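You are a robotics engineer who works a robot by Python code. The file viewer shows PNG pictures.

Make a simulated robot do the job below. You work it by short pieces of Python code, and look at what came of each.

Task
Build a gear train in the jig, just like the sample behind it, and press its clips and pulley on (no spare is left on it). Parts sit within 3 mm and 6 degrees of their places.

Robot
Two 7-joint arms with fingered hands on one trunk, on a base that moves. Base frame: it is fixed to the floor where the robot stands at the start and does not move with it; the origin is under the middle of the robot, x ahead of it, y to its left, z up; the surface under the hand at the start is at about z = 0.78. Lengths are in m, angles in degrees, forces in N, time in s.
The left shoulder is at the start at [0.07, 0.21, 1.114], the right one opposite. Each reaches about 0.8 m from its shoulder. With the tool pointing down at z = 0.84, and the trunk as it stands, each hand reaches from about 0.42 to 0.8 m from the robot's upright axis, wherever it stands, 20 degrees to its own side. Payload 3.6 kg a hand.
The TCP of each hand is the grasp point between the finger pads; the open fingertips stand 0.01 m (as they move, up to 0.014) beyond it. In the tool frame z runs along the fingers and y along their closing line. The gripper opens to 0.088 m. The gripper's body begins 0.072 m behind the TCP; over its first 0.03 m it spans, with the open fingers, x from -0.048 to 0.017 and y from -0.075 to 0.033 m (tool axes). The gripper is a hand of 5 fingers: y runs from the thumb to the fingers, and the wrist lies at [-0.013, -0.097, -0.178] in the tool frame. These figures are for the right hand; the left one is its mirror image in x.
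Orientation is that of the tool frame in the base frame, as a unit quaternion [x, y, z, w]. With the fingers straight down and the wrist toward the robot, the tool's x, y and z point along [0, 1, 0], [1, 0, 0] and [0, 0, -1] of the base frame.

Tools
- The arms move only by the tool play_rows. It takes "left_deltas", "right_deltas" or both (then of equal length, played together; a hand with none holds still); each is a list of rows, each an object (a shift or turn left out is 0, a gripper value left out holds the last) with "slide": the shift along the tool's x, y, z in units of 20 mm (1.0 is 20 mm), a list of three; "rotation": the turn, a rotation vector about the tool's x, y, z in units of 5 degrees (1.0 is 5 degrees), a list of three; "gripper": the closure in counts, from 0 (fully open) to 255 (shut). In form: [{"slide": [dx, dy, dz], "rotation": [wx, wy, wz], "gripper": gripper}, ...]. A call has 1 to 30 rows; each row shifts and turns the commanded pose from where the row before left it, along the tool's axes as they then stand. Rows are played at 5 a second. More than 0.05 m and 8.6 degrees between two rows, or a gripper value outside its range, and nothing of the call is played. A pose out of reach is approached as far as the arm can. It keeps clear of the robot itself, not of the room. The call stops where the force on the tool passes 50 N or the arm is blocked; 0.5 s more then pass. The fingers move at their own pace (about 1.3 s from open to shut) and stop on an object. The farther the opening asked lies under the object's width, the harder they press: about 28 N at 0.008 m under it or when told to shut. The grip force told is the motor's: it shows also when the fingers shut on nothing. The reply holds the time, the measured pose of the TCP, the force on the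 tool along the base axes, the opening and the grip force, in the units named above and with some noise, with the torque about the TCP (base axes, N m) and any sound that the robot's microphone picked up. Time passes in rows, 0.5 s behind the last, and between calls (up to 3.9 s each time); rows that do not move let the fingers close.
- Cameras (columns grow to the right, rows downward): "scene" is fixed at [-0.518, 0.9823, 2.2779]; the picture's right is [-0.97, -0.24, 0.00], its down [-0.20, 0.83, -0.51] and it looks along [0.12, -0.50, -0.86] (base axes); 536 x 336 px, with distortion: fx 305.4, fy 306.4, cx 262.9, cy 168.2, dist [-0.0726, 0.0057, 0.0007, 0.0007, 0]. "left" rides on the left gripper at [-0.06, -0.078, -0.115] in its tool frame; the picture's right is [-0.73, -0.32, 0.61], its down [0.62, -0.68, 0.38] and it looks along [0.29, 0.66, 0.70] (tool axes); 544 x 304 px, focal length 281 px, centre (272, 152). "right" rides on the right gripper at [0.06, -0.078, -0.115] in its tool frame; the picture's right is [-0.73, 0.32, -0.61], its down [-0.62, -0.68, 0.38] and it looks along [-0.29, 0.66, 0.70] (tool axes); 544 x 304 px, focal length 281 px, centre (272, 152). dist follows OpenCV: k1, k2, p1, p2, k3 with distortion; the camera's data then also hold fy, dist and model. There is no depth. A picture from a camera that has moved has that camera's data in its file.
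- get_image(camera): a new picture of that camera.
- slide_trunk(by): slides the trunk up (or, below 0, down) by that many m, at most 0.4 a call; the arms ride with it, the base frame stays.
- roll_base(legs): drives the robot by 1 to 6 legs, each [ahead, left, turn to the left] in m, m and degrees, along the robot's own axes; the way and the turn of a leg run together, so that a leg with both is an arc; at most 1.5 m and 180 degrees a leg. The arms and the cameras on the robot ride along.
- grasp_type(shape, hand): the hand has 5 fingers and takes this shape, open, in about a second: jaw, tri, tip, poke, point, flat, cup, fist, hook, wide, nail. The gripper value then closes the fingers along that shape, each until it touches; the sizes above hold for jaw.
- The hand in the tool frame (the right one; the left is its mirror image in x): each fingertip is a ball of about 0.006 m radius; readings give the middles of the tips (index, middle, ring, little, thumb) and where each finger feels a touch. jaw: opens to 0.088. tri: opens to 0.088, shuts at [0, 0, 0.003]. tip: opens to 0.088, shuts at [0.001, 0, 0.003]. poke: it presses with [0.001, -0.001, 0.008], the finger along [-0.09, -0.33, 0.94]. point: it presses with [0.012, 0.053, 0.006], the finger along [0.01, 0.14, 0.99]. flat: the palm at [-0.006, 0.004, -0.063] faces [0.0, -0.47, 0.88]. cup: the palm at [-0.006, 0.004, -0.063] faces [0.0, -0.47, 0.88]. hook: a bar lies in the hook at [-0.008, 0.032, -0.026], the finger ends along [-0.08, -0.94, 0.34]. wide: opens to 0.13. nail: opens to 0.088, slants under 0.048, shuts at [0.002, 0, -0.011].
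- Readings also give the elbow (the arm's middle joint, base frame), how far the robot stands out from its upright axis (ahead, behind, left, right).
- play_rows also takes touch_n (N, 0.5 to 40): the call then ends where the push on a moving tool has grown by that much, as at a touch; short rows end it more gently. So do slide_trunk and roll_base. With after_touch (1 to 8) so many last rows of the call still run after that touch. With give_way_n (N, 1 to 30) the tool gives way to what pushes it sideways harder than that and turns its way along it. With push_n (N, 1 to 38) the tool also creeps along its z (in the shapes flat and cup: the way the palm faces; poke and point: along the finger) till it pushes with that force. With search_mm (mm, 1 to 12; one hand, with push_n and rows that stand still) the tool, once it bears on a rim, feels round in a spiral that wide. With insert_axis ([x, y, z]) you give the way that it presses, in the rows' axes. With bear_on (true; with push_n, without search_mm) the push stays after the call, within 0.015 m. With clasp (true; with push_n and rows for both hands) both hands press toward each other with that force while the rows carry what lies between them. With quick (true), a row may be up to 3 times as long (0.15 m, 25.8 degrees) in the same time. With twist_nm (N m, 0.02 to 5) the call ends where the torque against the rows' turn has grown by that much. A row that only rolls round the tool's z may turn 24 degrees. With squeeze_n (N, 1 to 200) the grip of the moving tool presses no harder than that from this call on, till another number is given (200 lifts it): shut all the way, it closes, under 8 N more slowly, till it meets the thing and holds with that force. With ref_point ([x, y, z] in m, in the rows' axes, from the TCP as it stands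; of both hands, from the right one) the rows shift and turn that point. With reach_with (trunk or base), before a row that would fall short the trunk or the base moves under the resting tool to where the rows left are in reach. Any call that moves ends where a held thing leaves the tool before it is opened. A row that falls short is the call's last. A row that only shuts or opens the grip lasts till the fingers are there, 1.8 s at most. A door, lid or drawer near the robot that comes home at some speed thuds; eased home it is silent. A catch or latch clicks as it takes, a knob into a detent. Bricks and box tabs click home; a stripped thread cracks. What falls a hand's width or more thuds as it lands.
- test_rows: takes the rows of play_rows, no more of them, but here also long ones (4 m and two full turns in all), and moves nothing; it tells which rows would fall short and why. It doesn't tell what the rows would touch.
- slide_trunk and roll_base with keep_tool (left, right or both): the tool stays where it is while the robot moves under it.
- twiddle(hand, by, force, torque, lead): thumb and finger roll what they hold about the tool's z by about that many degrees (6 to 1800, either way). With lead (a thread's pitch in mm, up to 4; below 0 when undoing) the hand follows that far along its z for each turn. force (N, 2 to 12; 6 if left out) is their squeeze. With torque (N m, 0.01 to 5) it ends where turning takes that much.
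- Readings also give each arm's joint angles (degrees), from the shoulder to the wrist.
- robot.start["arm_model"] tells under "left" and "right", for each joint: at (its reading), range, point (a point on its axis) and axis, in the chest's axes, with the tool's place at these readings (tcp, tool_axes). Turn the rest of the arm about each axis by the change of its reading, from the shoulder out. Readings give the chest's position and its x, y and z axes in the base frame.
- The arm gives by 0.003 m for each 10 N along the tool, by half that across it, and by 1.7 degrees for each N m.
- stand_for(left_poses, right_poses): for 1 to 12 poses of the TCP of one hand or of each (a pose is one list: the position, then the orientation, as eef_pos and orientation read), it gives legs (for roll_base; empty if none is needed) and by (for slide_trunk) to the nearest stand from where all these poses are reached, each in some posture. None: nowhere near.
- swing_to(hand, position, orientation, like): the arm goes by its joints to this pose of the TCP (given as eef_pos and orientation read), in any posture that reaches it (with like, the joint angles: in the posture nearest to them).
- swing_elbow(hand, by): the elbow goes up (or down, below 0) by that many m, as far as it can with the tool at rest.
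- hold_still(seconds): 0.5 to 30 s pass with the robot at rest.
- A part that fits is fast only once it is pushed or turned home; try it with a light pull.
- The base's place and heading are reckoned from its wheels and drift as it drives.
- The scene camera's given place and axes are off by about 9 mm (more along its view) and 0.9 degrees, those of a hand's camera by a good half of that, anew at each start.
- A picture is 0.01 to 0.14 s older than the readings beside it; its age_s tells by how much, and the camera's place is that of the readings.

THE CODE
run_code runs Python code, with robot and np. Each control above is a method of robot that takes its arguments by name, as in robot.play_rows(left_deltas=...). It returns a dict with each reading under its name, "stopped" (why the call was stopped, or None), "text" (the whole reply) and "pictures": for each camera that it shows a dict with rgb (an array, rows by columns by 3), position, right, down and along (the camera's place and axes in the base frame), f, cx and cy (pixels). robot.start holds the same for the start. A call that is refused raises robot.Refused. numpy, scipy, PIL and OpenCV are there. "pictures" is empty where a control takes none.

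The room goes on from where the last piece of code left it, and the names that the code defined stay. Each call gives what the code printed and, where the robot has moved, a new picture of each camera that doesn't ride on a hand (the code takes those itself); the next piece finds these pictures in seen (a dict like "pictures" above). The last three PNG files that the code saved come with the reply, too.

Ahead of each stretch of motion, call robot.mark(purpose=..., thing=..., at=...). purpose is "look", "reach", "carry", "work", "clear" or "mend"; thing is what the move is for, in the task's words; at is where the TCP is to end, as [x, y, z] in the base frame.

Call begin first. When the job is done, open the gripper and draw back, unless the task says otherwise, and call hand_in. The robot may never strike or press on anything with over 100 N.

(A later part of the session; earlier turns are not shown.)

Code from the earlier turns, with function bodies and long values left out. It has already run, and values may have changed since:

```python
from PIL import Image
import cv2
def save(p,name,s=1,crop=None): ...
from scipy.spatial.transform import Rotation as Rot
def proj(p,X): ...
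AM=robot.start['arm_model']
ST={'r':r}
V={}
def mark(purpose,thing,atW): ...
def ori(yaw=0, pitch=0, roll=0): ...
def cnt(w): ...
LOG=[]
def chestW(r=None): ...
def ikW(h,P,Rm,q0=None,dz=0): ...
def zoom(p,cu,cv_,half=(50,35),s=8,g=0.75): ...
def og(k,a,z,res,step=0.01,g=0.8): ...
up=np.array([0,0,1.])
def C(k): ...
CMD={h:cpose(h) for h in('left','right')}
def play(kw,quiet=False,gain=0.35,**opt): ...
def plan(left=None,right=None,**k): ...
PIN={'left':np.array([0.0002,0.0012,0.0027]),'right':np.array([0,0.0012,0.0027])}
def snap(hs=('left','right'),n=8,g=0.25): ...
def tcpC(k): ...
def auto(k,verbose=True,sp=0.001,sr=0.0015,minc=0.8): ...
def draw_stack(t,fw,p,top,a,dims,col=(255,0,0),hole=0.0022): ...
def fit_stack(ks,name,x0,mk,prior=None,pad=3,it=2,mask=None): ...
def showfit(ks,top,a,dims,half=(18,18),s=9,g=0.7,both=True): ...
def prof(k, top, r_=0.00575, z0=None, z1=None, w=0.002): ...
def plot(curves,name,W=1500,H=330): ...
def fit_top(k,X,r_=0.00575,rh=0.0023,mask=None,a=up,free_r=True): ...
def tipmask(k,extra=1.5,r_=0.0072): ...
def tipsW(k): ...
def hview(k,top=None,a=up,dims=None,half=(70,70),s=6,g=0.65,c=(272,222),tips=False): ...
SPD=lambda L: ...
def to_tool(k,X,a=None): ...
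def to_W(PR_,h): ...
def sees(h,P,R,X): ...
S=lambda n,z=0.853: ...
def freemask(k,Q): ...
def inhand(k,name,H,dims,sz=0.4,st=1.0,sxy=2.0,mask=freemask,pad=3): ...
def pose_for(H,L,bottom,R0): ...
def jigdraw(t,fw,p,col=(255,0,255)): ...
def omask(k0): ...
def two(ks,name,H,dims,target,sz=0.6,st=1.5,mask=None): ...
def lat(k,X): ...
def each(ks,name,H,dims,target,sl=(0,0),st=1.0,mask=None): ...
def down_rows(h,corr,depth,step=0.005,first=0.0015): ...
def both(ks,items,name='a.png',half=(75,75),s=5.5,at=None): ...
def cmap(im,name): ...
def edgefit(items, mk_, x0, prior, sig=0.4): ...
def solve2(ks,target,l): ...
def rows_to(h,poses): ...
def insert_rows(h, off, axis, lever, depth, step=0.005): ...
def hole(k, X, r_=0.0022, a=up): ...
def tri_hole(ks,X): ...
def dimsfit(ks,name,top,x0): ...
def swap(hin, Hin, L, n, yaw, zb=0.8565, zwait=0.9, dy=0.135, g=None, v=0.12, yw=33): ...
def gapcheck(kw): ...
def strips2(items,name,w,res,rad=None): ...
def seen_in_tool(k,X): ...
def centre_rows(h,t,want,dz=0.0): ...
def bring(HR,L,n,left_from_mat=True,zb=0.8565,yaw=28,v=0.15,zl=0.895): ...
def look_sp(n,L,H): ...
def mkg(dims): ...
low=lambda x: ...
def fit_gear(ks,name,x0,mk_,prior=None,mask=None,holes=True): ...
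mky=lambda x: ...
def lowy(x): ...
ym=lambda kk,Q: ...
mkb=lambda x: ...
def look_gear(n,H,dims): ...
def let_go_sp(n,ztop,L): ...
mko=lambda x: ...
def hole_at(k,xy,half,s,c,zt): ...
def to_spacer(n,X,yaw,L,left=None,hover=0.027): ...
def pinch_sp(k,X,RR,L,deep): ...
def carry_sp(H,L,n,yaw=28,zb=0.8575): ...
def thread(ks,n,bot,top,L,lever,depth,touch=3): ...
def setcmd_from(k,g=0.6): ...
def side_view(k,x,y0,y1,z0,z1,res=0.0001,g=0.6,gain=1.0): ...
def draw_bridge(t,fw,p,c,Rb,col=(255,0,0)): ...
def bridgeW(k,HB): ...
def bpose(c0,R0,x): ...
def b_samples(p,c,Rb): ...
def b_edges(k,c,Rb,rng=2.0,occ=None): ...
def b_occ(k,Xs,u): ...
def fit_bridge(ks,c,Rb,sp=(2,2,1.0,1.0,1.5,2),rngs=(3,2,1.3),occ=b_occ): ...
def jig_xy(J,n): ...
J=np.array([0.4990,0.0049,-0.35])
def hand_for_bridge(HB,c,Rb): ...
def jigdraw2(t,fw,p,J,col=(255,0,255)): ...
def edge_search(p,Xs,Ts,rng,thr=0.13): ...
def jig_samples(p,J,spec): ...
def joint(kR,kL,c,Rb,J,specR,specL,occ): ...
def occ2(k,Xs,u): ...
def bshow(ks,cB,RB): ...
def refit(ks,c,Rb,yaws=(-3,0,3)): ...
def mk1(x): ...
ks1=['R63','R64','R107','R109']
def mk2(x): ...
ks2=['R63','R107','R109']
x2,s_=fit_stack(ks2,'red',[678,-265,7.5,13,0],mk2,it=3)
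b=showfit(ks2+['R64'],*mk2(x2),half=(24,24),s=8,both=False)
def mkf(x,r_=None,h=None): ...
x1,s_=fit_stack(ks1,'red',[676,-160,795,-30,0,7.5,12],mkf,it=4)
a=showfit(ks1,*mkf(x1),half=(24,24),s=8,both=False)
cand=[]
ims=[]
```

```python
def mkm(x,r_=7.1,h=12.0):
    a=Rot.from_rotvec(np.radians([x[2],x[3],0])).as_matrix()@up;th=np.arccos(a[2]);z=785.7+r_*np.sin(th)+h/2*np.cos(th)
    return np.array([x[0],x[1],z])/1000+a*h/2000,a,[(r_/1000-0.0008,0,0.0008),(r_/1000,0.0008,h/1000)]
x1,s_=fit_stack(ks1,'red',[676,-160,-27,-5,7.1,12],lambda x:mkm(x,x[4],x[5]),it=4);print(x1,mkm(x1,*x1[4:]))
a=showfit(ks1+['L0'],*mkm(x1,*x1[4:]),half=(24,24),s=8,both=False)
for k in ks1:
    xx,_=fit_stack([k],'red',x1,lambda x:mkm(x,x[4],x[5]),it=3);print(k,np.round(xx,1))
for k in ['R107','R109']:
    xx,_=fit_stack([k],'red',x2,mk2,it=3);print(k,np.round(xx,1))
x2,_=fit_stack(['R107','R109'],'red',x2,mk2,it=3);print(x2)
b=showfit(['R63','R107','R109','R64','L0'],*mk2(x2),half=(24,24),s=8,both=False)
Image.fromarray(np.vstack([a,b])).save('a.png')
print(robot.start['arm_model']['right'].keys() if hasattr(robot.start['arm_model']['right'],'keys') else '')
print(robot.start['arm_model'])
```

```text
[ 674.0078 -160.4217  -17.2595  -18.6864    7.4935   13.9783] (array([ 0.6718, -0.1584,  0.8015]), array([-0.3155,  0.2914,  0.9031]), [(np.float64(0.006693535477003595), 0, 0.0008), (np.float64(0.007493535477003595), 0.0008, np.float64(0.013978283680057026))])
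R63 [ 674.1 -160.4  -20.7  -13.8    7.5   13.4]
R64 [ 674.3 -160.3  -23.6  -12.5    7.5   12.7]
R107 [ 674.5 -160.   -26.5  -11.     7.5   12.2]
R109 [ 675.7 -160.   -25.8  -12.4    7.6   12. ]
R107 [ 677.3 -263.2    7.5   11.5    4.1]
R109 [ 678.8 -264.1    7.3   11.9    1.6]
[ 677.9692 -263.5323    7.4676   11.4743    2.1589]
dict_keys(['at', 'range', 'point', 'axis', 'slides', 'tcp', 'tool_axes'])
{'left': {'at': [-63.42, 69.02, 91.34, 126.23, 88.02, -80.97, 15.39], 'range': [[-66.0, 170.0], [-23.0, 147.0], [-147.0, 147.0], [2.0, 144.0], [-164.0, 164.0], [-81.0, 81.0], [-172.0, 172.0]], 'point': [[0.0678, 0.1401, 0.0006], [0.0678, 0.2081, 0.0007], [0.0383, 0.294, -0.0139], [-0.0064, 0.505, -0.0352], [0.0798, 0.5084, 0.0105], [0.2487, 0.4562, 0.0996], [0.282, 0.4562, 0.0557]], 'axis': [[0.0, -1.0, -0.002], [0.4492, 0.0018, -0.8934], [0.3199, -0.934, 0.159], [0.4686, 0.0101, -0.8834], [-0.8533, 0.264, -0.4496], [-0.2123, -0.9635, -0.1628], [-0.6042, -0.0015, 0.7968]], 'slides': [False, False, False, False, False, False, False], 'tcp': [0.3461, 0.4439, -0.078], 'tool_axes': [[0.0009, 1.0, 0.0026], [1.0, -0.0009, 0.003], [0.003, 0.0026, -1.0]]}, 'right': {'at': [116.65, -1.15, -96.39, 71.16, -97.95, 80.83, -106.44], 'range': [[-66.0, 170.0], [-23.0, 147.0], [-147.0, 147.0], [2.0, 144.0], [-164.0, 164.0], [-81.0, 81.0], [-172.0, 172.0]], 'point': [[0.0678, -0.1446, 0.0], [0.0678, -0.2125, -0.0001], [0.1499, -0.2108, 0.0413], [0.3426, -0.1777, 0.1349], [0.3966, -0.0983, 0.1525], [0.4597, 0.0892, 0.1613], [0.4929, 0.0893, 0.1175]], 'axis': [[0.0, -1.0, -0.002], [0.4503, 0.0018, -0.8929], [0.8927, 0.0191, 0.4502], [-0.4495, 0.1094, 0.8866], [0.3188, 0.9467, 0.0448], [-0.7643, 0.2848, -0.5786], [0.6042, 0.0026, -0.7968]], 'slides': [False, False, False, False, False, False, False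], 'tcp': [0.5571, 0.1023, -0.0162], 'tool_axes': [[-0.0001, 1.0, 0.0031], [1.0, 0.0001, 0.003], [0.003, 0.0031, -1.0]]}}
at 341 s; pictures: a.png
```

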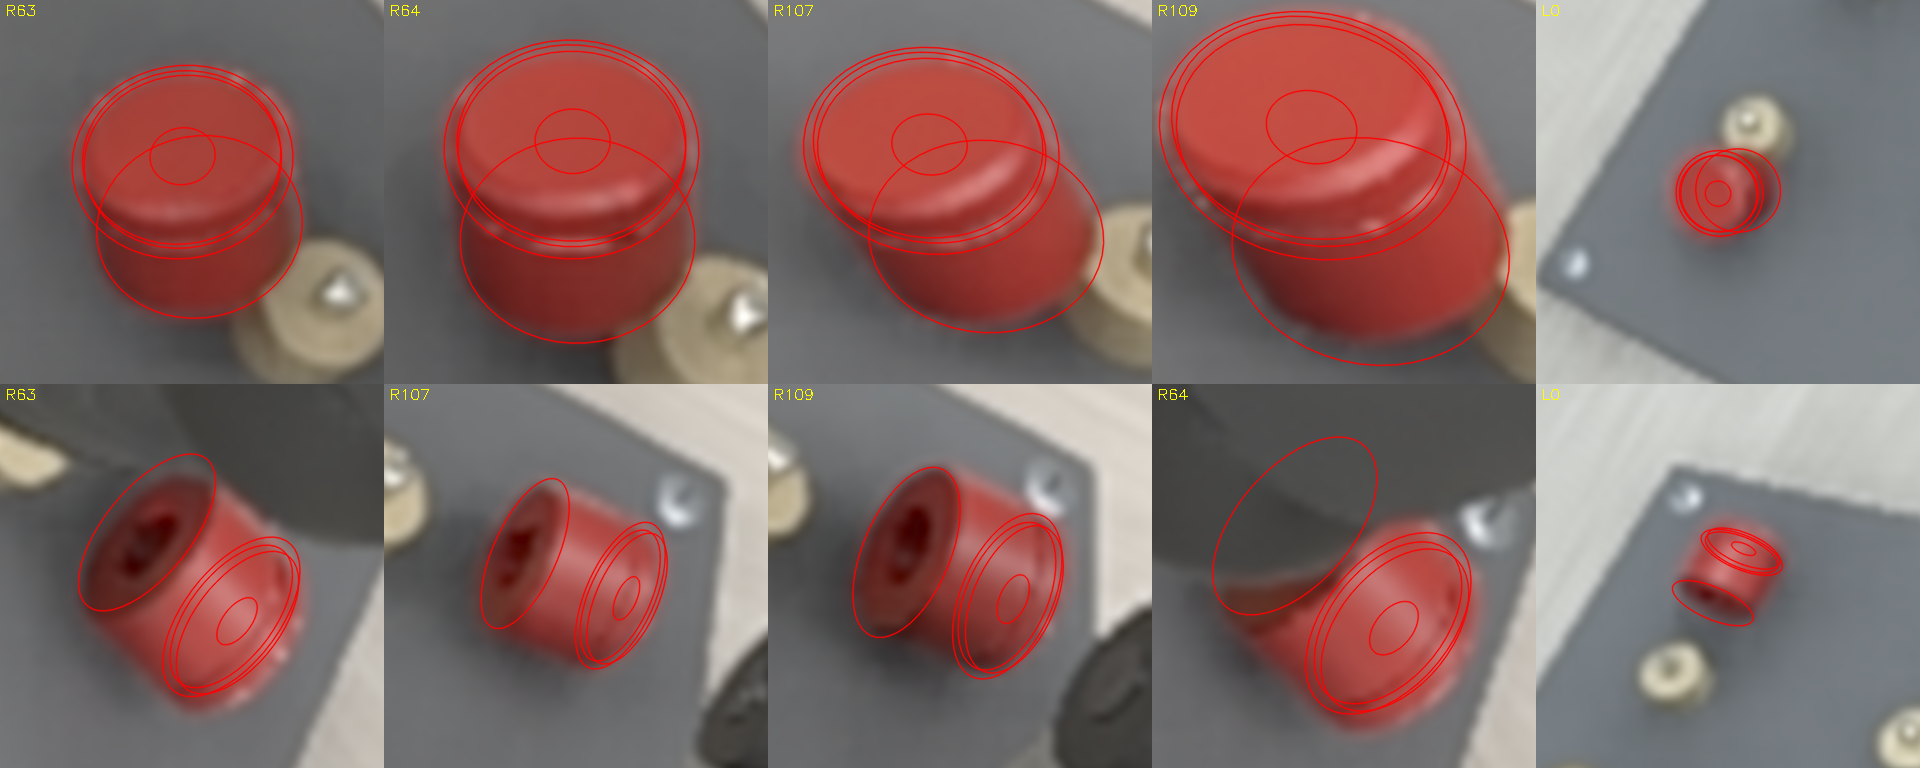

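```python
def chk(h,P,R,q0=None):
    q,e,ea,m=ikW(h,P,R,q0);return '%s err %.1f mm %.1f deg margin %.0f'%(np.round(q),e*1000,ea,m)
for yaw,roll in[(23,-28),(23,-20),(15,-25),(10,-25)]: print('c1',yaw,roll,chk('right',[0.674,-0.159,0.798],ori(yaw,0,roll)))
for roll in(0,30,45,55): print('c2',roll,chk('right',[0.678,-0.264,0.795],ori(2,0,roll)))
for n in('pL','pR'):
    for yaw in(0,20,-20):
        for roll in(0,-35,-45): print(n,yaw,roll,chk('right',jig_xy(J,n)+up*0.866,ori(yaw,0,roll)))
for n in('s5','pL'):
    for yaw in(0,-20,-33): print('left',n,yaw,chk('left',jig_xy(J,n)+up*0.866,ori(yaw,0,0)))
import re
seen_=set()
for l in LOG:
    for h in('left','right'):
        m=re.search(h+r'_shape: (\w+)\n'+h+r'_fingertips: (.*)',l)
        if m and m.group(1) not in('tri',) :
            w=re.search(h+r'_width: (\S+)',l).group(1)
            key=(h,m.group(1),round(float(w),2))
            if key not in seen_: seen_.add(key);print(key,m.group(2))
save(V['L0'],'b.png',2)
Image.fromarray(og('S0',(0.40,0.90,-0.65,0.0),0.785,0.0008,0.05)).save('a.png')
```

```text
c1 23 -28 [  87.   22. -117.   71. -136.   48. -133.] err 0.0 mm 0.0 deg margin 28
c1 23 -20 [  86.   25. -113.   69. -128.   43. -139.] err 0.0 mm 0.0 deg margin 33
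c1 15 -25 [  87.   20. -117.   68. -132.   51. -129.] err 0.0 mm 0.0 deg margin 30
c1 10 -25 [  87.   18. -118.   66. -131.   54. -125.] err 0.0 mm 0.0 deg margin 27
c2 0 [  81.   37. -102.   63. -112.   38. -142.] err 0.0 mm 0.0 deg margin 30
c2 30 [  59.   39.  -61.   53.  -90.   41. -172.] err 1.6 mm 3.1 deg margin 0
c2 45 [  51.   36.  -44.   52.  -90.   44. -172.] err 4.9 mm 9.3 deg margin 0
c2 55 [  70.   24. -131.   11. -150.  -57.  -39.] err 1.5 mm 1.6 deg margin 9
pL 0 0 [ 106.   -4. -121.   93. -115.   64.  -72.] err 0.0 mm 0.0 deg margin 17
pL 0 -35 [ 106.  -23. -127.   72. -101.   81.  -97.] err 2.4 mm 4.9 deg margin 0
pL 0 -45 [ 106.  -23. -127.   73. -102.   81. -102.] err 6.1 mm 12.6 deg margin 0
pL 20 0 [ 100.    5. -115.   96. -123.   57.  -92.] err 0.0 mm 0.0 deg margin 24
pL 20 -35 [ 108.  -20. -127.   82. -111.   75. -102.] err 0.0 mm 0.0 deg margin 3
pL 20 -45 [ 105.  -23. -128.   79. -114.   81. -107.] err 1.2 mm 2.6 deg margin 0
pL -20 0 [ 109.  -13. -125.   85. -102.   70.  -58.] err 0.0 mm 0.0 deg margin 10
pL -20 -35 [ 106.  -23. -128.   67.  -89.   81.  -89.] err 6.8 mm 13.6 deg margin 0
pL -20 -45 [ 106.  -23. -129.   67.  -89.   81.  -94.] err 10.6 mm 21.5 deg margin 0
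pR 0 0 [ 105.   33. -122.  118. -131.   63.  -80.] err 0.0 mm 0.0 deg margin 18
pR 0 -35 [ 119.   -3. -142.  106. -108.   71.  -83.] err 0.0 mm 0.0 deg margin 5
pR 0 -45 [ 118.  -11. -144.  101. -103.   76.  -88.] err 0.0 mm 0.0 deg margin 3
pR 20 0 [  94.   43. -109.  117. -131.   57. -110.] err 0.0 mm 0.0 deg margin 24
pR 20 -35 [ 117.    7. -139.  116. -128.   69.  -90.] err 0.0 mm 0.0 deg margin 8
pR 20 -45 [ 119.   -4. -144.  113. -124.   73.  -89.] err 0.0 mm 0.0 deg margin 3
pR -20 0 [ 115.   19. -133.  115. -120.   66.  -56.] err 0.0 mm 0.0 deg margin 14
pR -20 -35 [ 117.   -9. -144.   93.  -89.   76.  -81.] err 0.0 mm 0.0 deg margin 3
pR -20 -45 [ 115.  -15. -147.   86.  -84.   81.  -89.] err 0.0 mm 0.2 deg margin 0
left s5 0 [ 106.    4. -121.  100.   61.  -65.  109.] err 0.0 mm 0.0 deg margin 16
left s5 -20 [  97.   14. -112.  103.   53.  -60.   85.] err 0.0 mm 0.0 deg margin 21
left s5 -33 [  91.   19. -104.  103.   53.  -56.   66.] err 0.0 mm 0.0 deg margin 25
left pL 0 [ 102.   36. -118.  118.   48.  -66.   97.] err 0.0 mm 0.0 deg margin 15
left pL -20 [  89.   45. -103.  118.   48.  -59.   66.] err 0.0 mm 0.0 deg margin 22
left pL -33 [ 82.  48. -95. 115.  55. -54.  45.] err 0.0 mm 0.0 deg margin 27
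('left', 'tip', 0.04) [[-0.0003, 0.024, 0.0033], [0.0073, -0.0036, -0.0406], [0.0207, -0.0063, -0.046], [0.0307, -0.0065, -0.0521], [0.0, -0.0255, 0.0022]]
('right', 'tip', 0.04) [[0.0006, 0.024, 0.0037], [-0.0078, -0.0029, -0.0392], [-0.0214, -0.0064, -0.0463], [-0.031, -0.0069, -0.0515], [0.0008, -0.0246, 0.0015]]
('left', 'tip', 0.0) [[-0.0007, 0.0069, 0.0047], [0.0067, -0.0039, -0.0469], [0.0207, -0.006, -0.0519], [0.0299, -0.0055, -0.0571], [-0.0002, -0.0109, 0.0021]]
('right', 'tip', 0.01) [[0.001, 0.0087, 0.0028], [-0.0065, -0.003, -0.045], [-0.0209, -0.0059, -0.0516], [-0.03, -0.0067, -0.0561], [0.0004, -0.0094, 0.0024]]
('left', 'tip', 0.01) [[-0.0007, 0.0069, 0.0047], [0.0066, -0.0018, -0.0503], [0.0221, -0.0024, -0.055], [0.0313, -0.005, -0.0591], [-0.0002, -0.0109, 0.0021]]
('left', 'tip', 0.02) [[-0.0003, 0.0208, 0.0027], [0.0075, -0.0034, -0.041], [0.0204, -0.0059, -0.0453], [0.0296, -0.0071, -0.052], [0.0, -0.0207, 0.0029]]
('right', 'tip', 0.0) [[0.0007, 0.0063, 0.0045], [-0.0071, -0.0028, -0.04], [-0.021, -0.0066, -0.0464], [-0.03, -0.0075, -0.0519], [-0.0012, -0.0058, 0.0031]]
('left', 'tip', 0.03) [[-0.0003, 0.0208, 0.0027], [0.0075, -0.0034, -0.041], [0.0204, -0.0059, -0.0453], [0.0296, -0.0071, -0.052], [0.0002, -0.0213, 0.0028]]
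at 341 s; pictures: b.png, a.png
```

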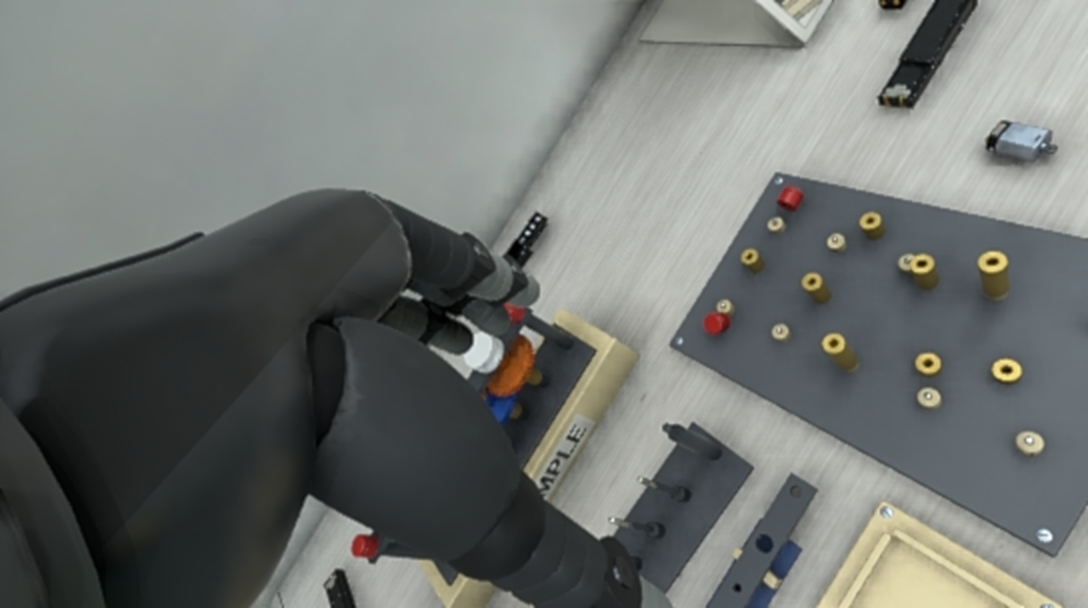

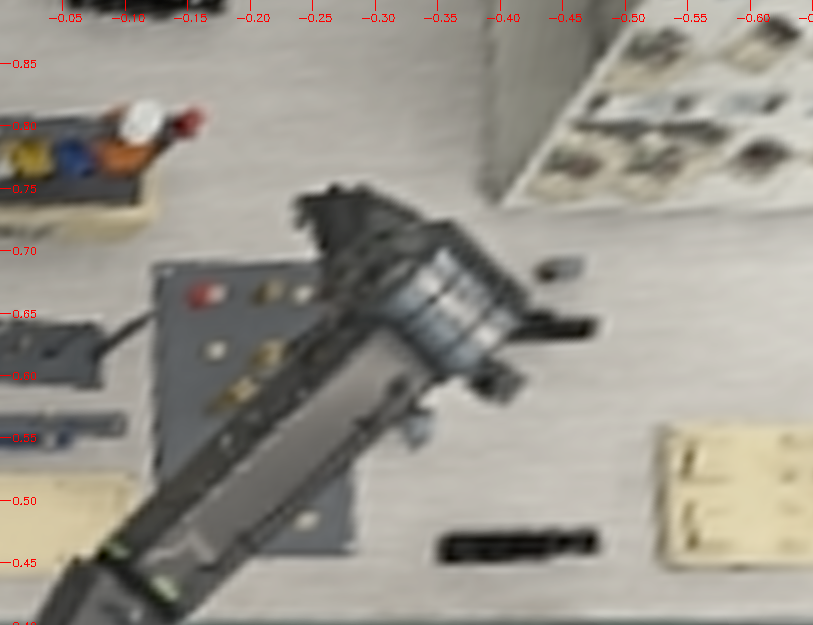

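```python
rng_=np.random.default_rng(0)
def best_ik(h,P,R,dz=0,n=14):
    rg=np.array(AM[h]['range']);out=[]
    q0=np.array(ST['r'][h+'_joint angles'])
    for i in range(n):
        q,e,ea,m=ikW(h,P,R,q0 if i==0 else np.clip(q0+rng_.normal(size=7)*35,rg[:,0]+2,rg[:,1]-2),dz)
        if e<0.0005 and ea<0.2 and not any(np.abs(q-o[0]).max()<8 for o in out): out.append((q,m))
    return [(np.round(q).astype(int).tolist(),round(m)) for q,m in out]
for dz in(0,0.06,0.12,-0.06):
    for roll in(25,35,45): print('c2 dz',dz,'roll',roll,best_ik('right',[0.678,-0.264,0.795],ori(2,0,roll),dz,8))
for yaw in(0,20,40,60,90):
    for roll in(-45,-55,-65): print('pR',yaw,roll,chk('right',jig_xy(J,'pR')+up*0.866,ori(yaw,0,roll)))
```

```text
c2 dz 0 roll 25 []
c2 dz 0 roll 35 [([89, 30, -145, 44, -155, -32, -46], 2)]
c2 dz 0 roll 45 [([80, 30, -138, 31, -153, -44, -44], 9)]
c2 dz 0.06 roll 25 [([82, 25, -147, 38, -157, -26, -47], 0)]
c2 dz 0.06 roll 35 [([73, 23, -140, 20, -156, -41, -45], 7)]
c2 dz 0.06 roll 45 []
c2 dz 0.12 roll 25 []
c2 dz 0.12 roll 35 []
c2 dz 0.12 roll 45 []
c2 dz -0.06 roll 25 [([70, 43, -74, 59, -87, 44, -167], 5)]
c2 dz -0.06 roll 35 [([99, 34, -147, 53, -162, -30, -38], 0)]
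c2 dz -0.06 roll 45 [([93, 35, -142, 46, -155, -40, -41], 5)]
pR 0 -45 [ 118.  -11. -144.  101. -103.   76.  -88.] err 0.0 mm 0.0 deg margin 3
pR 0 -55 [ 115.  -17. -147.   96.  -99.   81.  -93.] err 0.1 mm 0.2 deg margin 0
pR 0 -65 [ 115.  -17. -147.   95.  -99.   81.  -99.] err 1.9 mm 8.2 deg margin 0
pR 20 -45 [ 119.   -4. -144.  113. -124.   73.  -89.] err 0.0 mm 0.0 deg margin 3
pR 20 -55 [ 118.  -12. -147.  110. -120.   77.  -90.] err 0.0 mm 0.0 deg margin 0
pR 20 -65 [ 116.  -14. -147.  107. -118.   81.  -96.] err 1.7 mm 4.5 deg margin 0
pR 40 -45 [ 114.   11. -141.  122. -148.   72. -100.] err 0.0 mm 0.0 deg margin 6
pR 40 -55 [ 117.   -1. -147.  121. -146.   78.  -94.] err 0.0 mm 0.0 deg margin 0
pR 40 -65 [ 115.   -4. -147.  119. -143.   81.  -98.] err 2.1 mm 5.0 deg margin 0
pR 60 -45 [  90.   40. -114.  126. -164.   65. -143.] err 0.4 mm 1.1 deg margin 0
pR 60 -55 [ 116.   11. -147.  126. -164.   69. -106.] err 1.8 mm 4.8 deg margin 0
pR 60 -65 [ 112.    6. -147.  125. -164.   81. -108.] err 2.8 mm 6.8 deg margin 0
pR 90 -45 [  94.   52. -119.  123. -160.   26. -169.] err 0.0 mm 0.0 deg margin 3
pR 90 -55 [  88.   53. -114.  124. -164.   30. -172.] err 2.0 mm 5.8 deg margin 0
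pR 90 -65 [  91.   51. -116.  125. -164.   32. -172.] err 5.1 mm 15.1 deg margin 0
at 341 s; pictures: none, as the robot has not moved
```

```python
def chk2(h,P,R,dz,q0=None):
    q,e,ea,m=ikW(h,P,R,q0,dz);return '%s %s'%(np.round(q).astype(int),'m%d'%m if e<0.0005 and ea<0.2 else 'FAIL %.1f'%ea)
qg=np.array([70,43,-74,59,-87,44,-167.])
for dz in(0,-0.05,-0.1,-0.15,-0.2):
    print('dz',dz)
    for roll in(15,20,30,40,45): print('   c2',roll,chk2('right',[0.678,-0.264,0.795],ori(2,0,roll),dz,qg))
    for yaw,roll in[(0,-50),(20,-50),(20,-60),(20,-70),(40,-60),(40,-70)]: print('   pR',yaw,roll,chk2('right',jig_xy(J,'pR')+up*0.866,ori(yaw,0,roll),dz))
print(chestW())
```

```text
dz 0
   c2 15 [  72   40  -87   57  -94   36 -161] m10
   c2 20 [  67   40  -78   55  -90   38 -168] m3
   c2 30 [  59   39  -61   53  -90   41 -172] FAIL 3.1
   c2 40 [  53   37  -50   52  -90   43 -172] FAIL 7.3
   c2 45 [  51   36  -44   52  -90   44 -172] FAIL 9.3
   pR 0 -50 [ 117  -14 -146   98 -101   78  -90] m1
   pR 20 -50 [ 119   -8 -145  112 -122   75  -89] m1
   pR 20 -60 [ 116  -14 -147  108 -120   81  -92] FAIL 0.8
   pR 20 -70 [ 116  -15 -147  106 -117   81  -99] FAIL 8.3
   pR 40 -60 [ 115   -3 -147  120 -146   81  -96] FAIL 1.3
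   pR 40 -70 [ 115   -6 -147  118 -142   81 -101] FAIL 8.7
dz -0.05
   c2 15 [  78   43  -89   63  -94   40 -157] m14
   c2 20 [  74   43  -81   61  -90   41 -163] m9
   c2 30 [  62   40  -58   56  -90   48 -172] FAIL 0.3
   c2 40 [  56   38  -46   55  -90   50 -172] FAIL 3.9
   c2 45 [  53   37  -40   54  -90   51 -172] FAIL 5.6
   pR 0 -50 [ 126  -13 -144  102  -96   77  -94] m3
   pR 20 -50 [ 127   -6 -143  115 -117   73  -93] m4
   pR 20 -60 [ 126  -14 -146  112 -114   77  -94] m1
   pR 20 -70 [ 125  -19 -147  110 -113   81  -98] FAIL 3.0
   pR 40 -60 [ 127   -5 -147  125 -140   76  -94] m0
   pR 40 -70 [ 125   -9 -147  123 -137   81  -98] FAIL 4.1
dz -0.1
   c2 15 [  84   45  -90   66  -93   45 -155] m16
   c2 20 [  80   45  -84   64  -89   45 -160] m12
   c2 30 [  71   44  -69   60  -83   48 -168] m4
   c2 40 [  59   39  -42   56  -90   56 -172] FAIL 0.9
   c2 45 [  56   37  -36   55  -90   58 -172] FAIL 2.3
   pR 0 -50 [ 134  -12 -142  103  -91   76 -100] m4
   pR 20 -50 [ 135   -3 -140  117 -112   71  -99] m7
   pR 20 -60 [ 135  -12 -143  115 -110   75 -100] m4
   pR 20 -70 [ 134  -19 -145  113 -109   80 -101] m1
   pR 40 -60 [ 135   -1 -143  127 -135   73 -100] m3
   pR 40 -70 [ 135  -12 -147  127 -134   78  -96] m0
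dz -0.15
   c2 15 [  90   45  -91   67  -90   50 -155] m17
   c2 20 [  87   46  -86   66  -87   50 -158] m14
   c2 30 [  79   46  -74   62  -81   51 -164] m7
   c2 40 [  71   44  -61   57  -76   54 -170] m2
   c2 45 [  68   43  -55   55  -75   55 -172] m0
   pR 0 -50 [ 141  -10 -140  103  -86   75 -106] m5
   pR 20 -50 [ 142    0 -137  117 -106   70 -107] m10
   pR 20 -60 [ 142   -8 -140  116 -106   73 -106] m7
   pR 20 -70 [ 142  -16 -142  114 -105   77 -107] m3
   pR 40 -60 [ 141    4 -139  128 -130   70 -108] m8
   pR 40 -70 [ 143   -6 -143  128 -131   75 -103] m3
dz -0.2
   c2 15 [  97   45  -93   66  -87   54 -155] m16
   c2 20 [  94   46  -88   65  -84   54 -158] m14
   c2 30 [  87   46  -78   62  -78   54 -162] m9
   c2 40 [  79   46  -67   58  -73   56 -166] m5
   c2 45 [  76   45  -61   56  -71   57 -168] m4
   pR 0 -50 [ 147   -8 -139  102  -82   76 -114] m5
   pR 20 -50 [ 147    3 -134  116 -101   70 -116] m11
   pR 20 -60 [ 149   -5 -137  115 -101   73 -115] m8
   pR 20 -70 [ 149  -12 -140  115 -102   76 -114] m5
   pR 40 -60 [ 147   10 -134  128 -124   69 -118] m12
   pR 40 -70 [ 149    0 -139  129 -126   72 -112] m8
(array([-0.0012,  0.0037,  1.1189]), array([[ 1.    ,  0.0031,  0.0028],
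       [-0.0031,  1.    ,  0.0009],
       [-0.0028, -0.0009,  1.    ]]))
at 341 s; pictures: none, as the robot has not moved
```

```python
CL=[(0.0066,0,0.0008),(0.0074,0.0008,0.012)]
a1=np.array([-0.19,0.43,0.883]);a1/=np.linalg.norm(a1);c1=np.array([0.6746,-0.1602,0.7945]);top1=c1+a1*0.006
Rg=ori(23,0,-22);PINC=np.array([0.0003,0.0006,0.003])
Pg=top1-a1*0.004-Rg@PINC;Ph=Pg-Rg[:,2]*0.028
P0,R0=CMD['right'];mark('clear','bridge',P0+up*0.03)
play(dict(right_deltas=[{'gripper':cnt(0.028)}]),quiet=False)
P0,R0=CMD['right'];PL0,RL0=CMD['left']
mark('reach','first clip',Ph)
kw=plan(left=[(PL0+[0,-0.002,0],RL0),(PL0+[0,-0.096,0],RL0)],right=[(P0+up*0.05,R0),(np.array([0.60,-0.11,0.915]),ori(15,0,-12)),(Ph-Rg[:,2]*0.03,Rg),(Ph,Rg)],v=0.16,rad=0.03)
print(gapcheck(kw),robot.test_rows(**kw)['text'][:100],Pg,Ph)
```

```text
right rest-cmd mm [1.  0.2 1. ]
right P [0.4996 0.0063 0.8521] [-0.1 -0.  -2.7] F [-0.1 -0.   0.3] w 0.0273 gf 0.1 q [ 101.   16. -118.  106. -124.   67.  -76.]
t 342.9 []
[140, 137, 131, 133, 145, 159, 172, 186, 195, 198, 198, 199, 200, 200, 200] every row is in reach
left fingertips at the last pose, as now bent (base frame): [[0.275, 0.533, 0. [ 0.6733 -0.1588  0.7992] [ 0.6692 -0.1491  0.8251]
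at 343 s; pictures: scene
```

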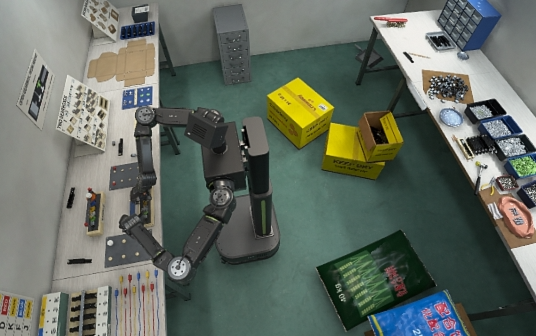

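```python
play(kw)
ks=snap()
for k in ks: auto(k)
setcmd_from(ks[1])
x1,s_=fit_stack([ks[1]],'red',[674.6,-160.2,-26,-11],lambda x:mkm(x,7.45,12.0),prior=lambda x:(x[2:]-np.array([-26,-11]))/3,it=3);print(x1)
p=C(ks[1]);u=proj(p,c1)
t,fw,bw=zoom(p,u[0],u[1],(75,60),7,0.7);draw_stack(t,fw,p,*mkm(x1,7.45,12.0),col=(0,255,0),hole=0)
im=cv2.resize(np.asarray(C(ks[0])['rgb']).astype(np.uint8),None,fx=2,fy=2,interpolation=cv2.INTER_LANCZOS4)
Image.fromarray(t).save('a.png');Image.fromarray(im).save('b.png');save(C(ks[1]),'c.png',2)
```

```text
left rest-cmd mm [-0.3  0.6 -1.2]   right rest-cmd mm [ 2.2  0.2 -0.5]
left P [0.513  0.0524 0.9138] [-33.2  -8.   -0. ] F [0.4 0.4 0.9] w 0.0175 gf 0.1 q [ 83.  42. -87. 110.  67. -56.  43.]
right P [ 0.6714 -0.1489  0.8246] [ 23.2 -21.7  -0.1] F [0.4 0.  0.2] w 0.0276 gf 0.0 q [  94.   23. -123.   74. -125.   42. -132.]
t 346.4 []
views ['L129', 'R129']
L129 fix [ 0.3 -0.5  0.4 -0.7  0.3  0.3] {'jnr': (0.91, 0.4), 'mRfl': (0.99, 0.1), 'wB': (0.82, 0.3), 'mRnl': (0.95, 0.2)}
R129 fix [-0.1  0.6 -0.4  0.2  0.2  0.2] {'mRfl': (0.96, 0.0)}
R129 marks-cmd [ 0.2  0.7 -0.5]
[ 674.2582 -160.4594  -33.6008   -6.9927]
at 346 s; pictures: scene, a.png, b.png, c.png
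```

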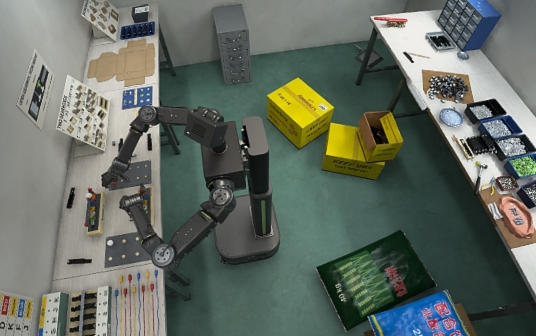

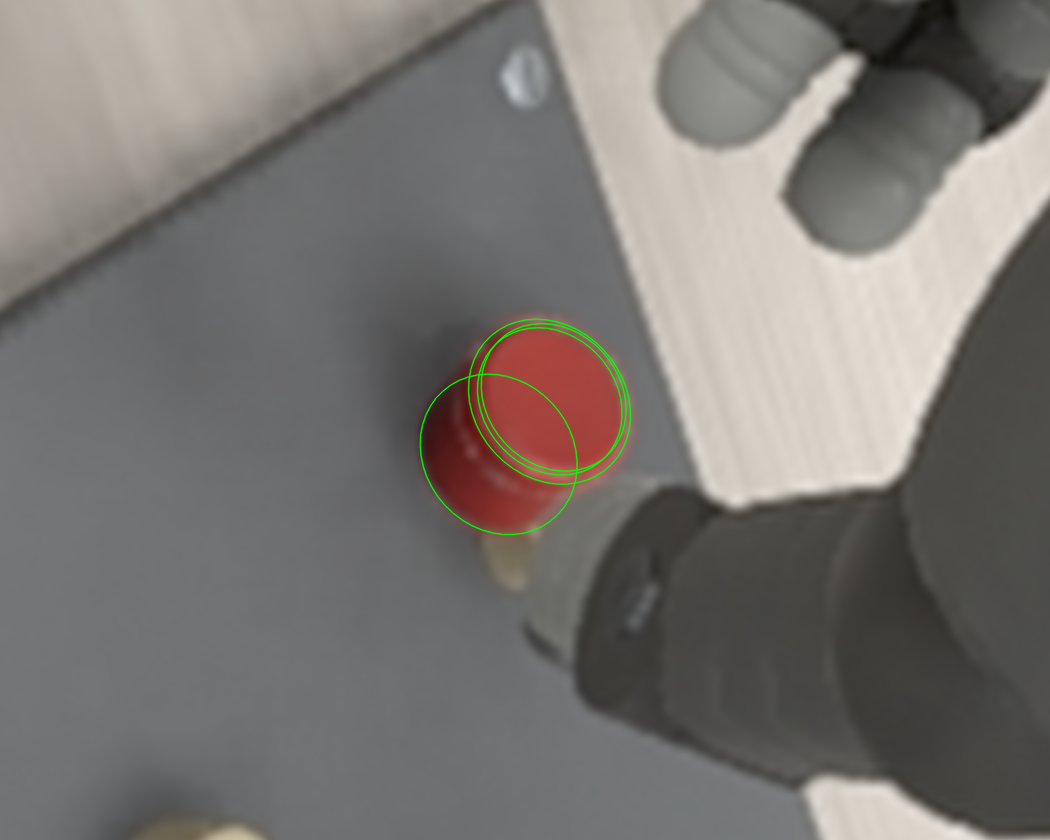

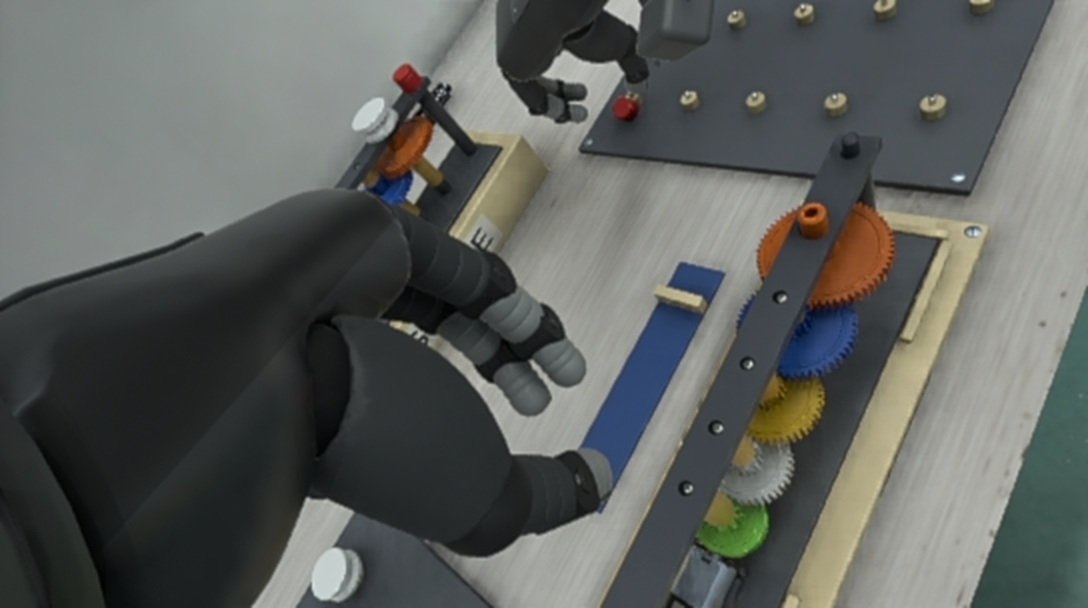

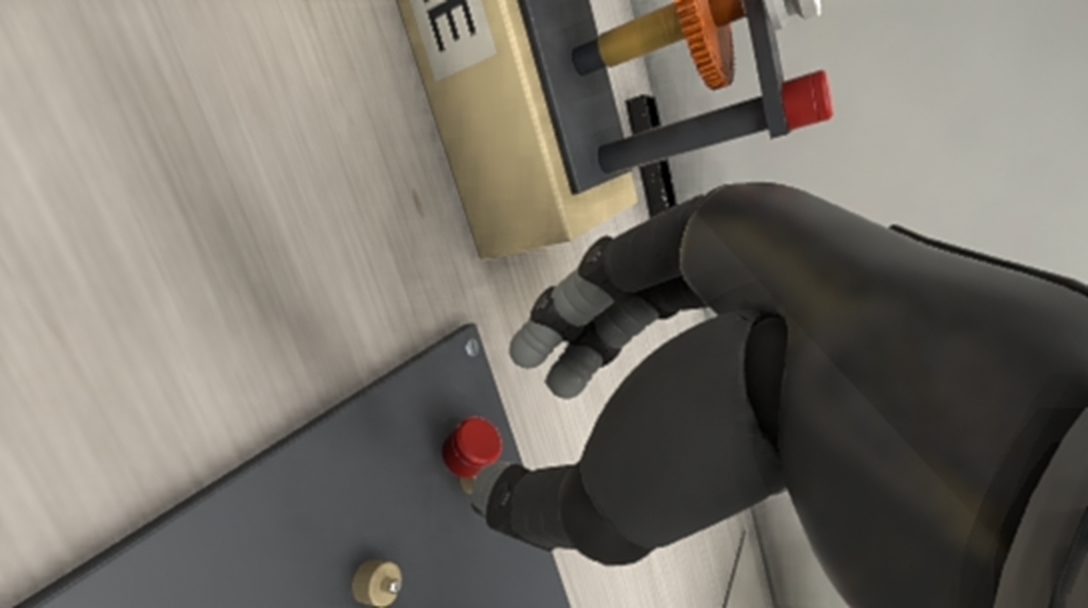

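```python
x1,s_=fit_stack([ks[1],'R107','R109','R64'],'red',[674.6,-160.2,-30,-9],lambda x:mkm(x,7.45,12.0),it=3);print(x1)
top1,a1,_=mkm(x1,7.45,12.0);print(top1,a1)
Rg=ori(20,0,-25);Pg=top1-a1*0.004-Rg@PINC;print(Pg,np.degrees(np.arccos(-Rg[:,2]@a1)))
mark('reach','first clip',Pg)
P0,R0=CMD['right'];z=Rg[:,2]
play(dict(right_deltas=rows_to('right',[(Pg-z*0.02,Rg),(Pg-z*0.014,Rg),(Pg-z*0.009,Rg),(Pg-z*0.005,Rg),(Pg-z*0.002,Rg),(Pg,Rg)])),touch_n=2.5)
ks=snap(('right',));auto(ks[0]);k=ks[0]
xx,s_=fit_stack([k],'red',x1,lambda x:mkm(x,7.45,12.0),prior=lambda x:(x[2:]-x1[2:])/1.5,it=3);print(xx)
tp,aa,_=mkm(xx,7.45,12.0);P,R=tcpC(k);print('top in tool',np.round(R.T@(tp-P)*1000,1),np.round(R.T@aa,3))
Image.fromarray(hview(k,tp,aa,CL,tips=True)).save('a.png')
```

```text
[ 674.5832 -160.0862  -32.3252   -6.008 ]
[ 0.674  -0.1569  0.7998] [-0.0992  0.5337  0.8398]
[ 0.6735 -0.1583  0.7993] 9.093103838954063

right P [ 0.673  -0.1574  0.8003] [ 19.8 -24.7   0.2] F [-0.9  0.1  1.5] w 0.028 gf 0.0 q [  91.   21. -124.   71. -130.   45. -127.]
   tips [[0.007, 0.0201, 0.0036], [-0.0071, 0.0197, 0.0033], [-0.0018, -0.0203, 0.0027]] touch [[0.0113, 0.0207, 0.0091], None, None, None, None]
t 348.5 ["stopped in row 6 (right hand): the force on the tool changed by as much as was asked; the commanded pose now lies on the row's line, as far along as the tool got"]
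views ['R130']
R130 fix [-0.   0.5 -0.3  0.1  0.1  0.1] {'mRfl': (0.88, 0.0)}
[ 673.9164 -160.4447  -34.4878  -17.0488]
top in tool [ 0.  -0.7  0.1] [ 0.234 -0.067 -0.97 ]
at 349 s; pictures: scene, a.png
```

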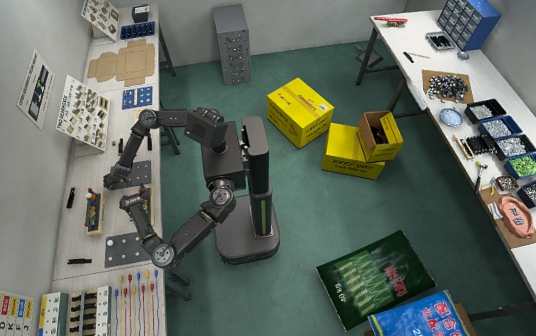

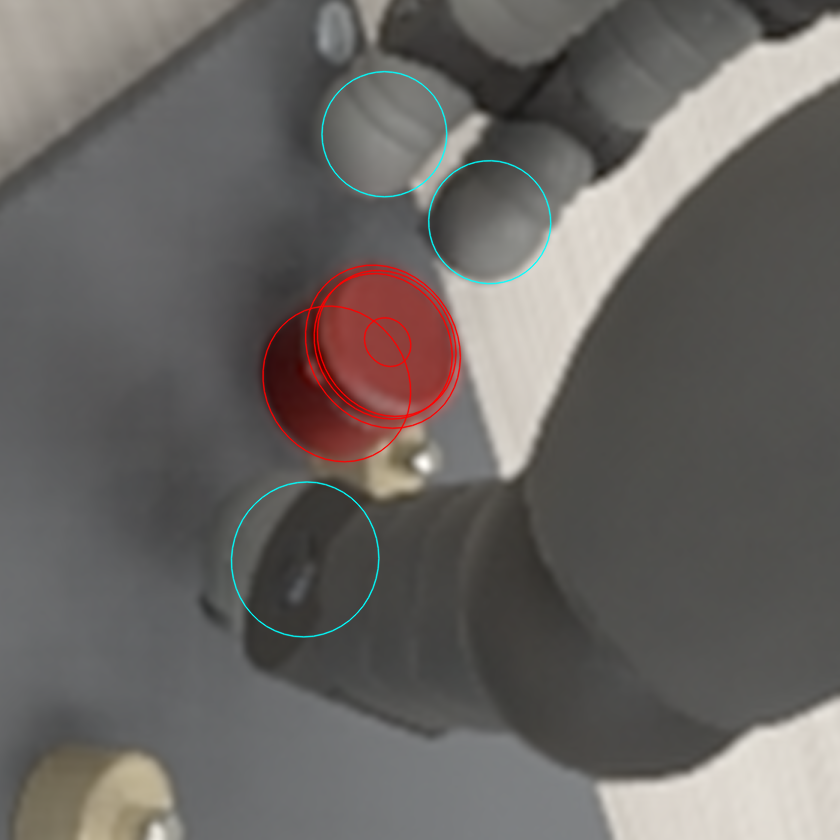

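```python
mark('reach','first clip',CMD['right'][0])
play(dict(right_deltas=centre_rows('right',(-0.0006,-0.0004),(0.0003,0.0006),0.0003)),squeeze_n=5)
ks=snap(('right',));auto(ks[0]);k=ks[0]
def mkt(k,x,dims=CL):
    P,R=tcpC(k);a=R@Rot.from_rotvec(np.radians([x[3],x[4],0])).as_matrix()@np.array([0,0,-1.]);return P+R@np.array(x[:3])/1000,a,dims
Image.fromarray(np.hstack([hview(k),hview(k,*mkt(k,[0.3,0.6,-0.5,0,0]),tips=True)])).save('a.png')
```

```text
right rest-cmd mm [-0.5 -0.4  0.4]
right P [ 0.6717 -0.159   0.8006] [ 20.  -24.8   0.1] F [0.9 0.5 1. ] w 0.0081 gf 3.8 q [  92.   21. -124.   72. -131.   45. -127.]
   tips [[0.0077, 0.0071, 0.004], [-0.0065, 0.011, 0.0027], [0.0001, -0.0111, 0.002]] touch [[0.0072, 0.0056, 0.0048], [-0.0045, 0.0069, 0.0028], None, None, [-0.0009, -0.0058, 0.0018]]
t 350.2 []
views ['R131']
R131 fix [ 0.   0.1 -0.   0.   0.   0. ] {'mRfl': (0.97, 0.0)}
at 350 s; pictures: scene, a.png
```

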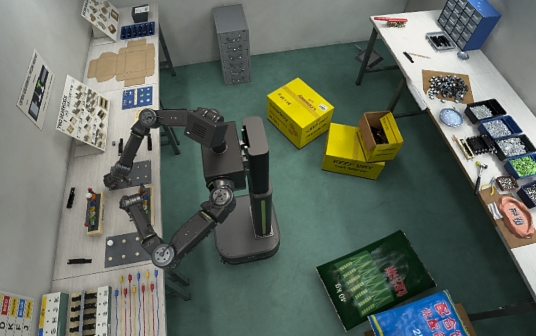

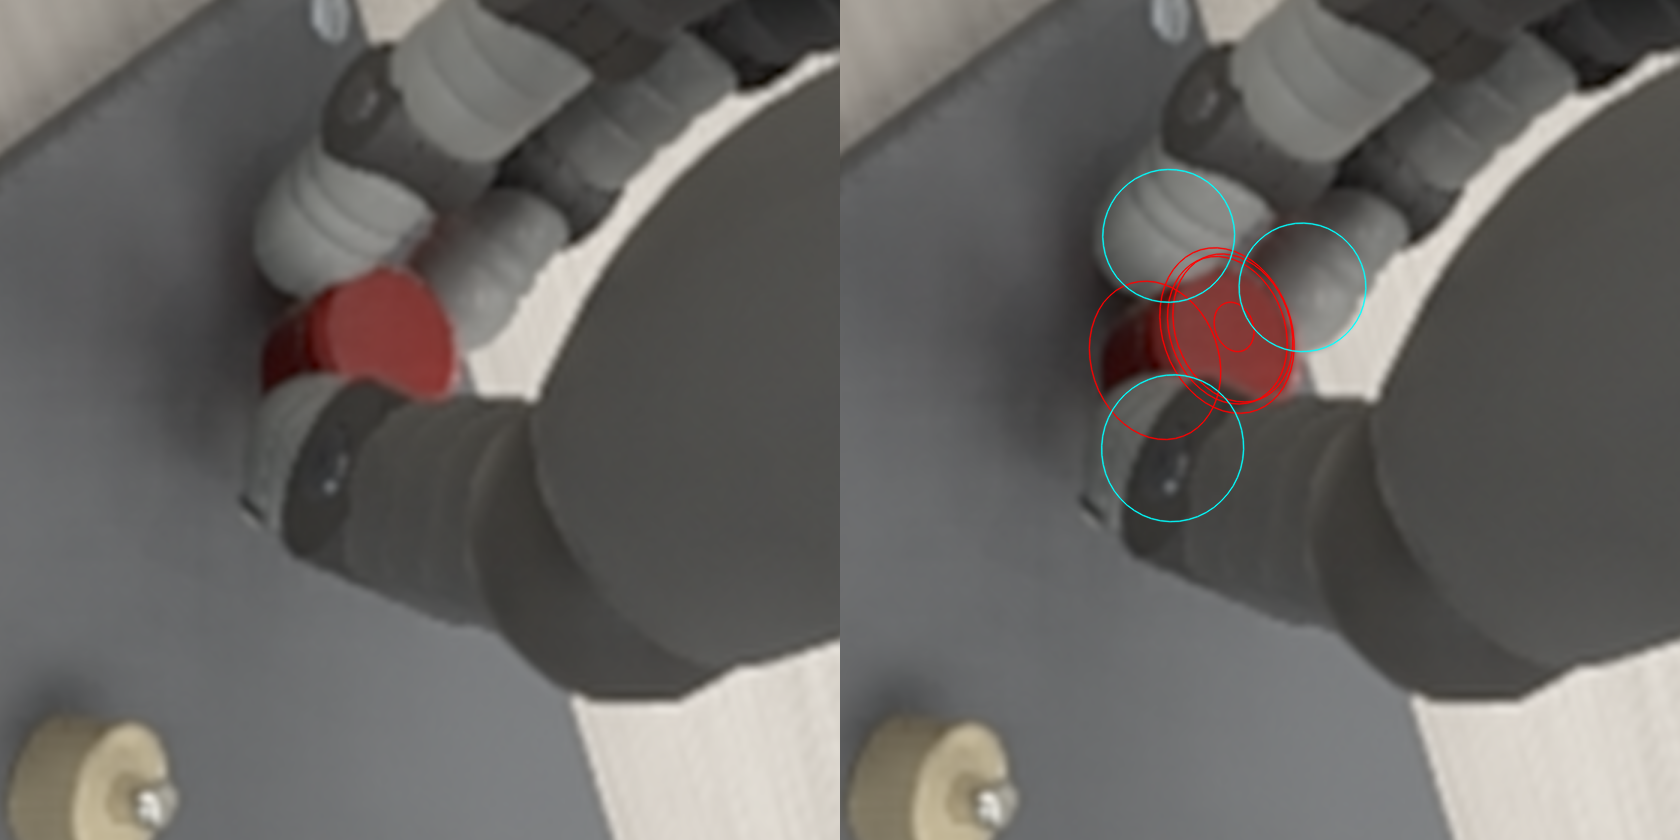

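```python
P0,R0=CMD['right'];d=(up*0.7-R0[:,2]*0.3);mark('carry','first clip',P0+d*0.014)
play(dict(right_deltas=rows_to('right',[(P0+d*0.003,R0),(P0+d*0.008,R0),(P0+d*0.014,R0)])))
ks=snap(('right',));auto(ks[0]);k=ks[0]
Image.fromarray(np.hstack([hview(k),hview(k,*mkt(k,[-1,0.3,-0.5,0,-8]),tips=True)])).save('a.png')
```

```text
right rest-cmd mm [0.5 1.  0.1]
right P [ 0.672  -0.1561  0.814 ] [ 19.8 -24.7   0.2] F [ 0.7 -0.4  0. ] w 0.0058 gf 3.9 q [  93.   22. -124.   73. -129.   46. -128.]
   tips [[0.0077, 0.0071, 0.004], [-0.0084, 0.0099, 0.0035], [-0.0002, -0.0114, 0.0039]] touch [[0.0044, 0.0049, 0.003], [-0.0055, 0.0069, 0.0032], None, None, [-0.001, -0.007, 0.0031]]
t 351.4 []
views ['R132']
R132 fix [-0.1 -0.2  0.  -0.1  0.  -0.1] {'mRfl': (0.96, 0.0)}
at 351 s; pictures: scene, a.png
```

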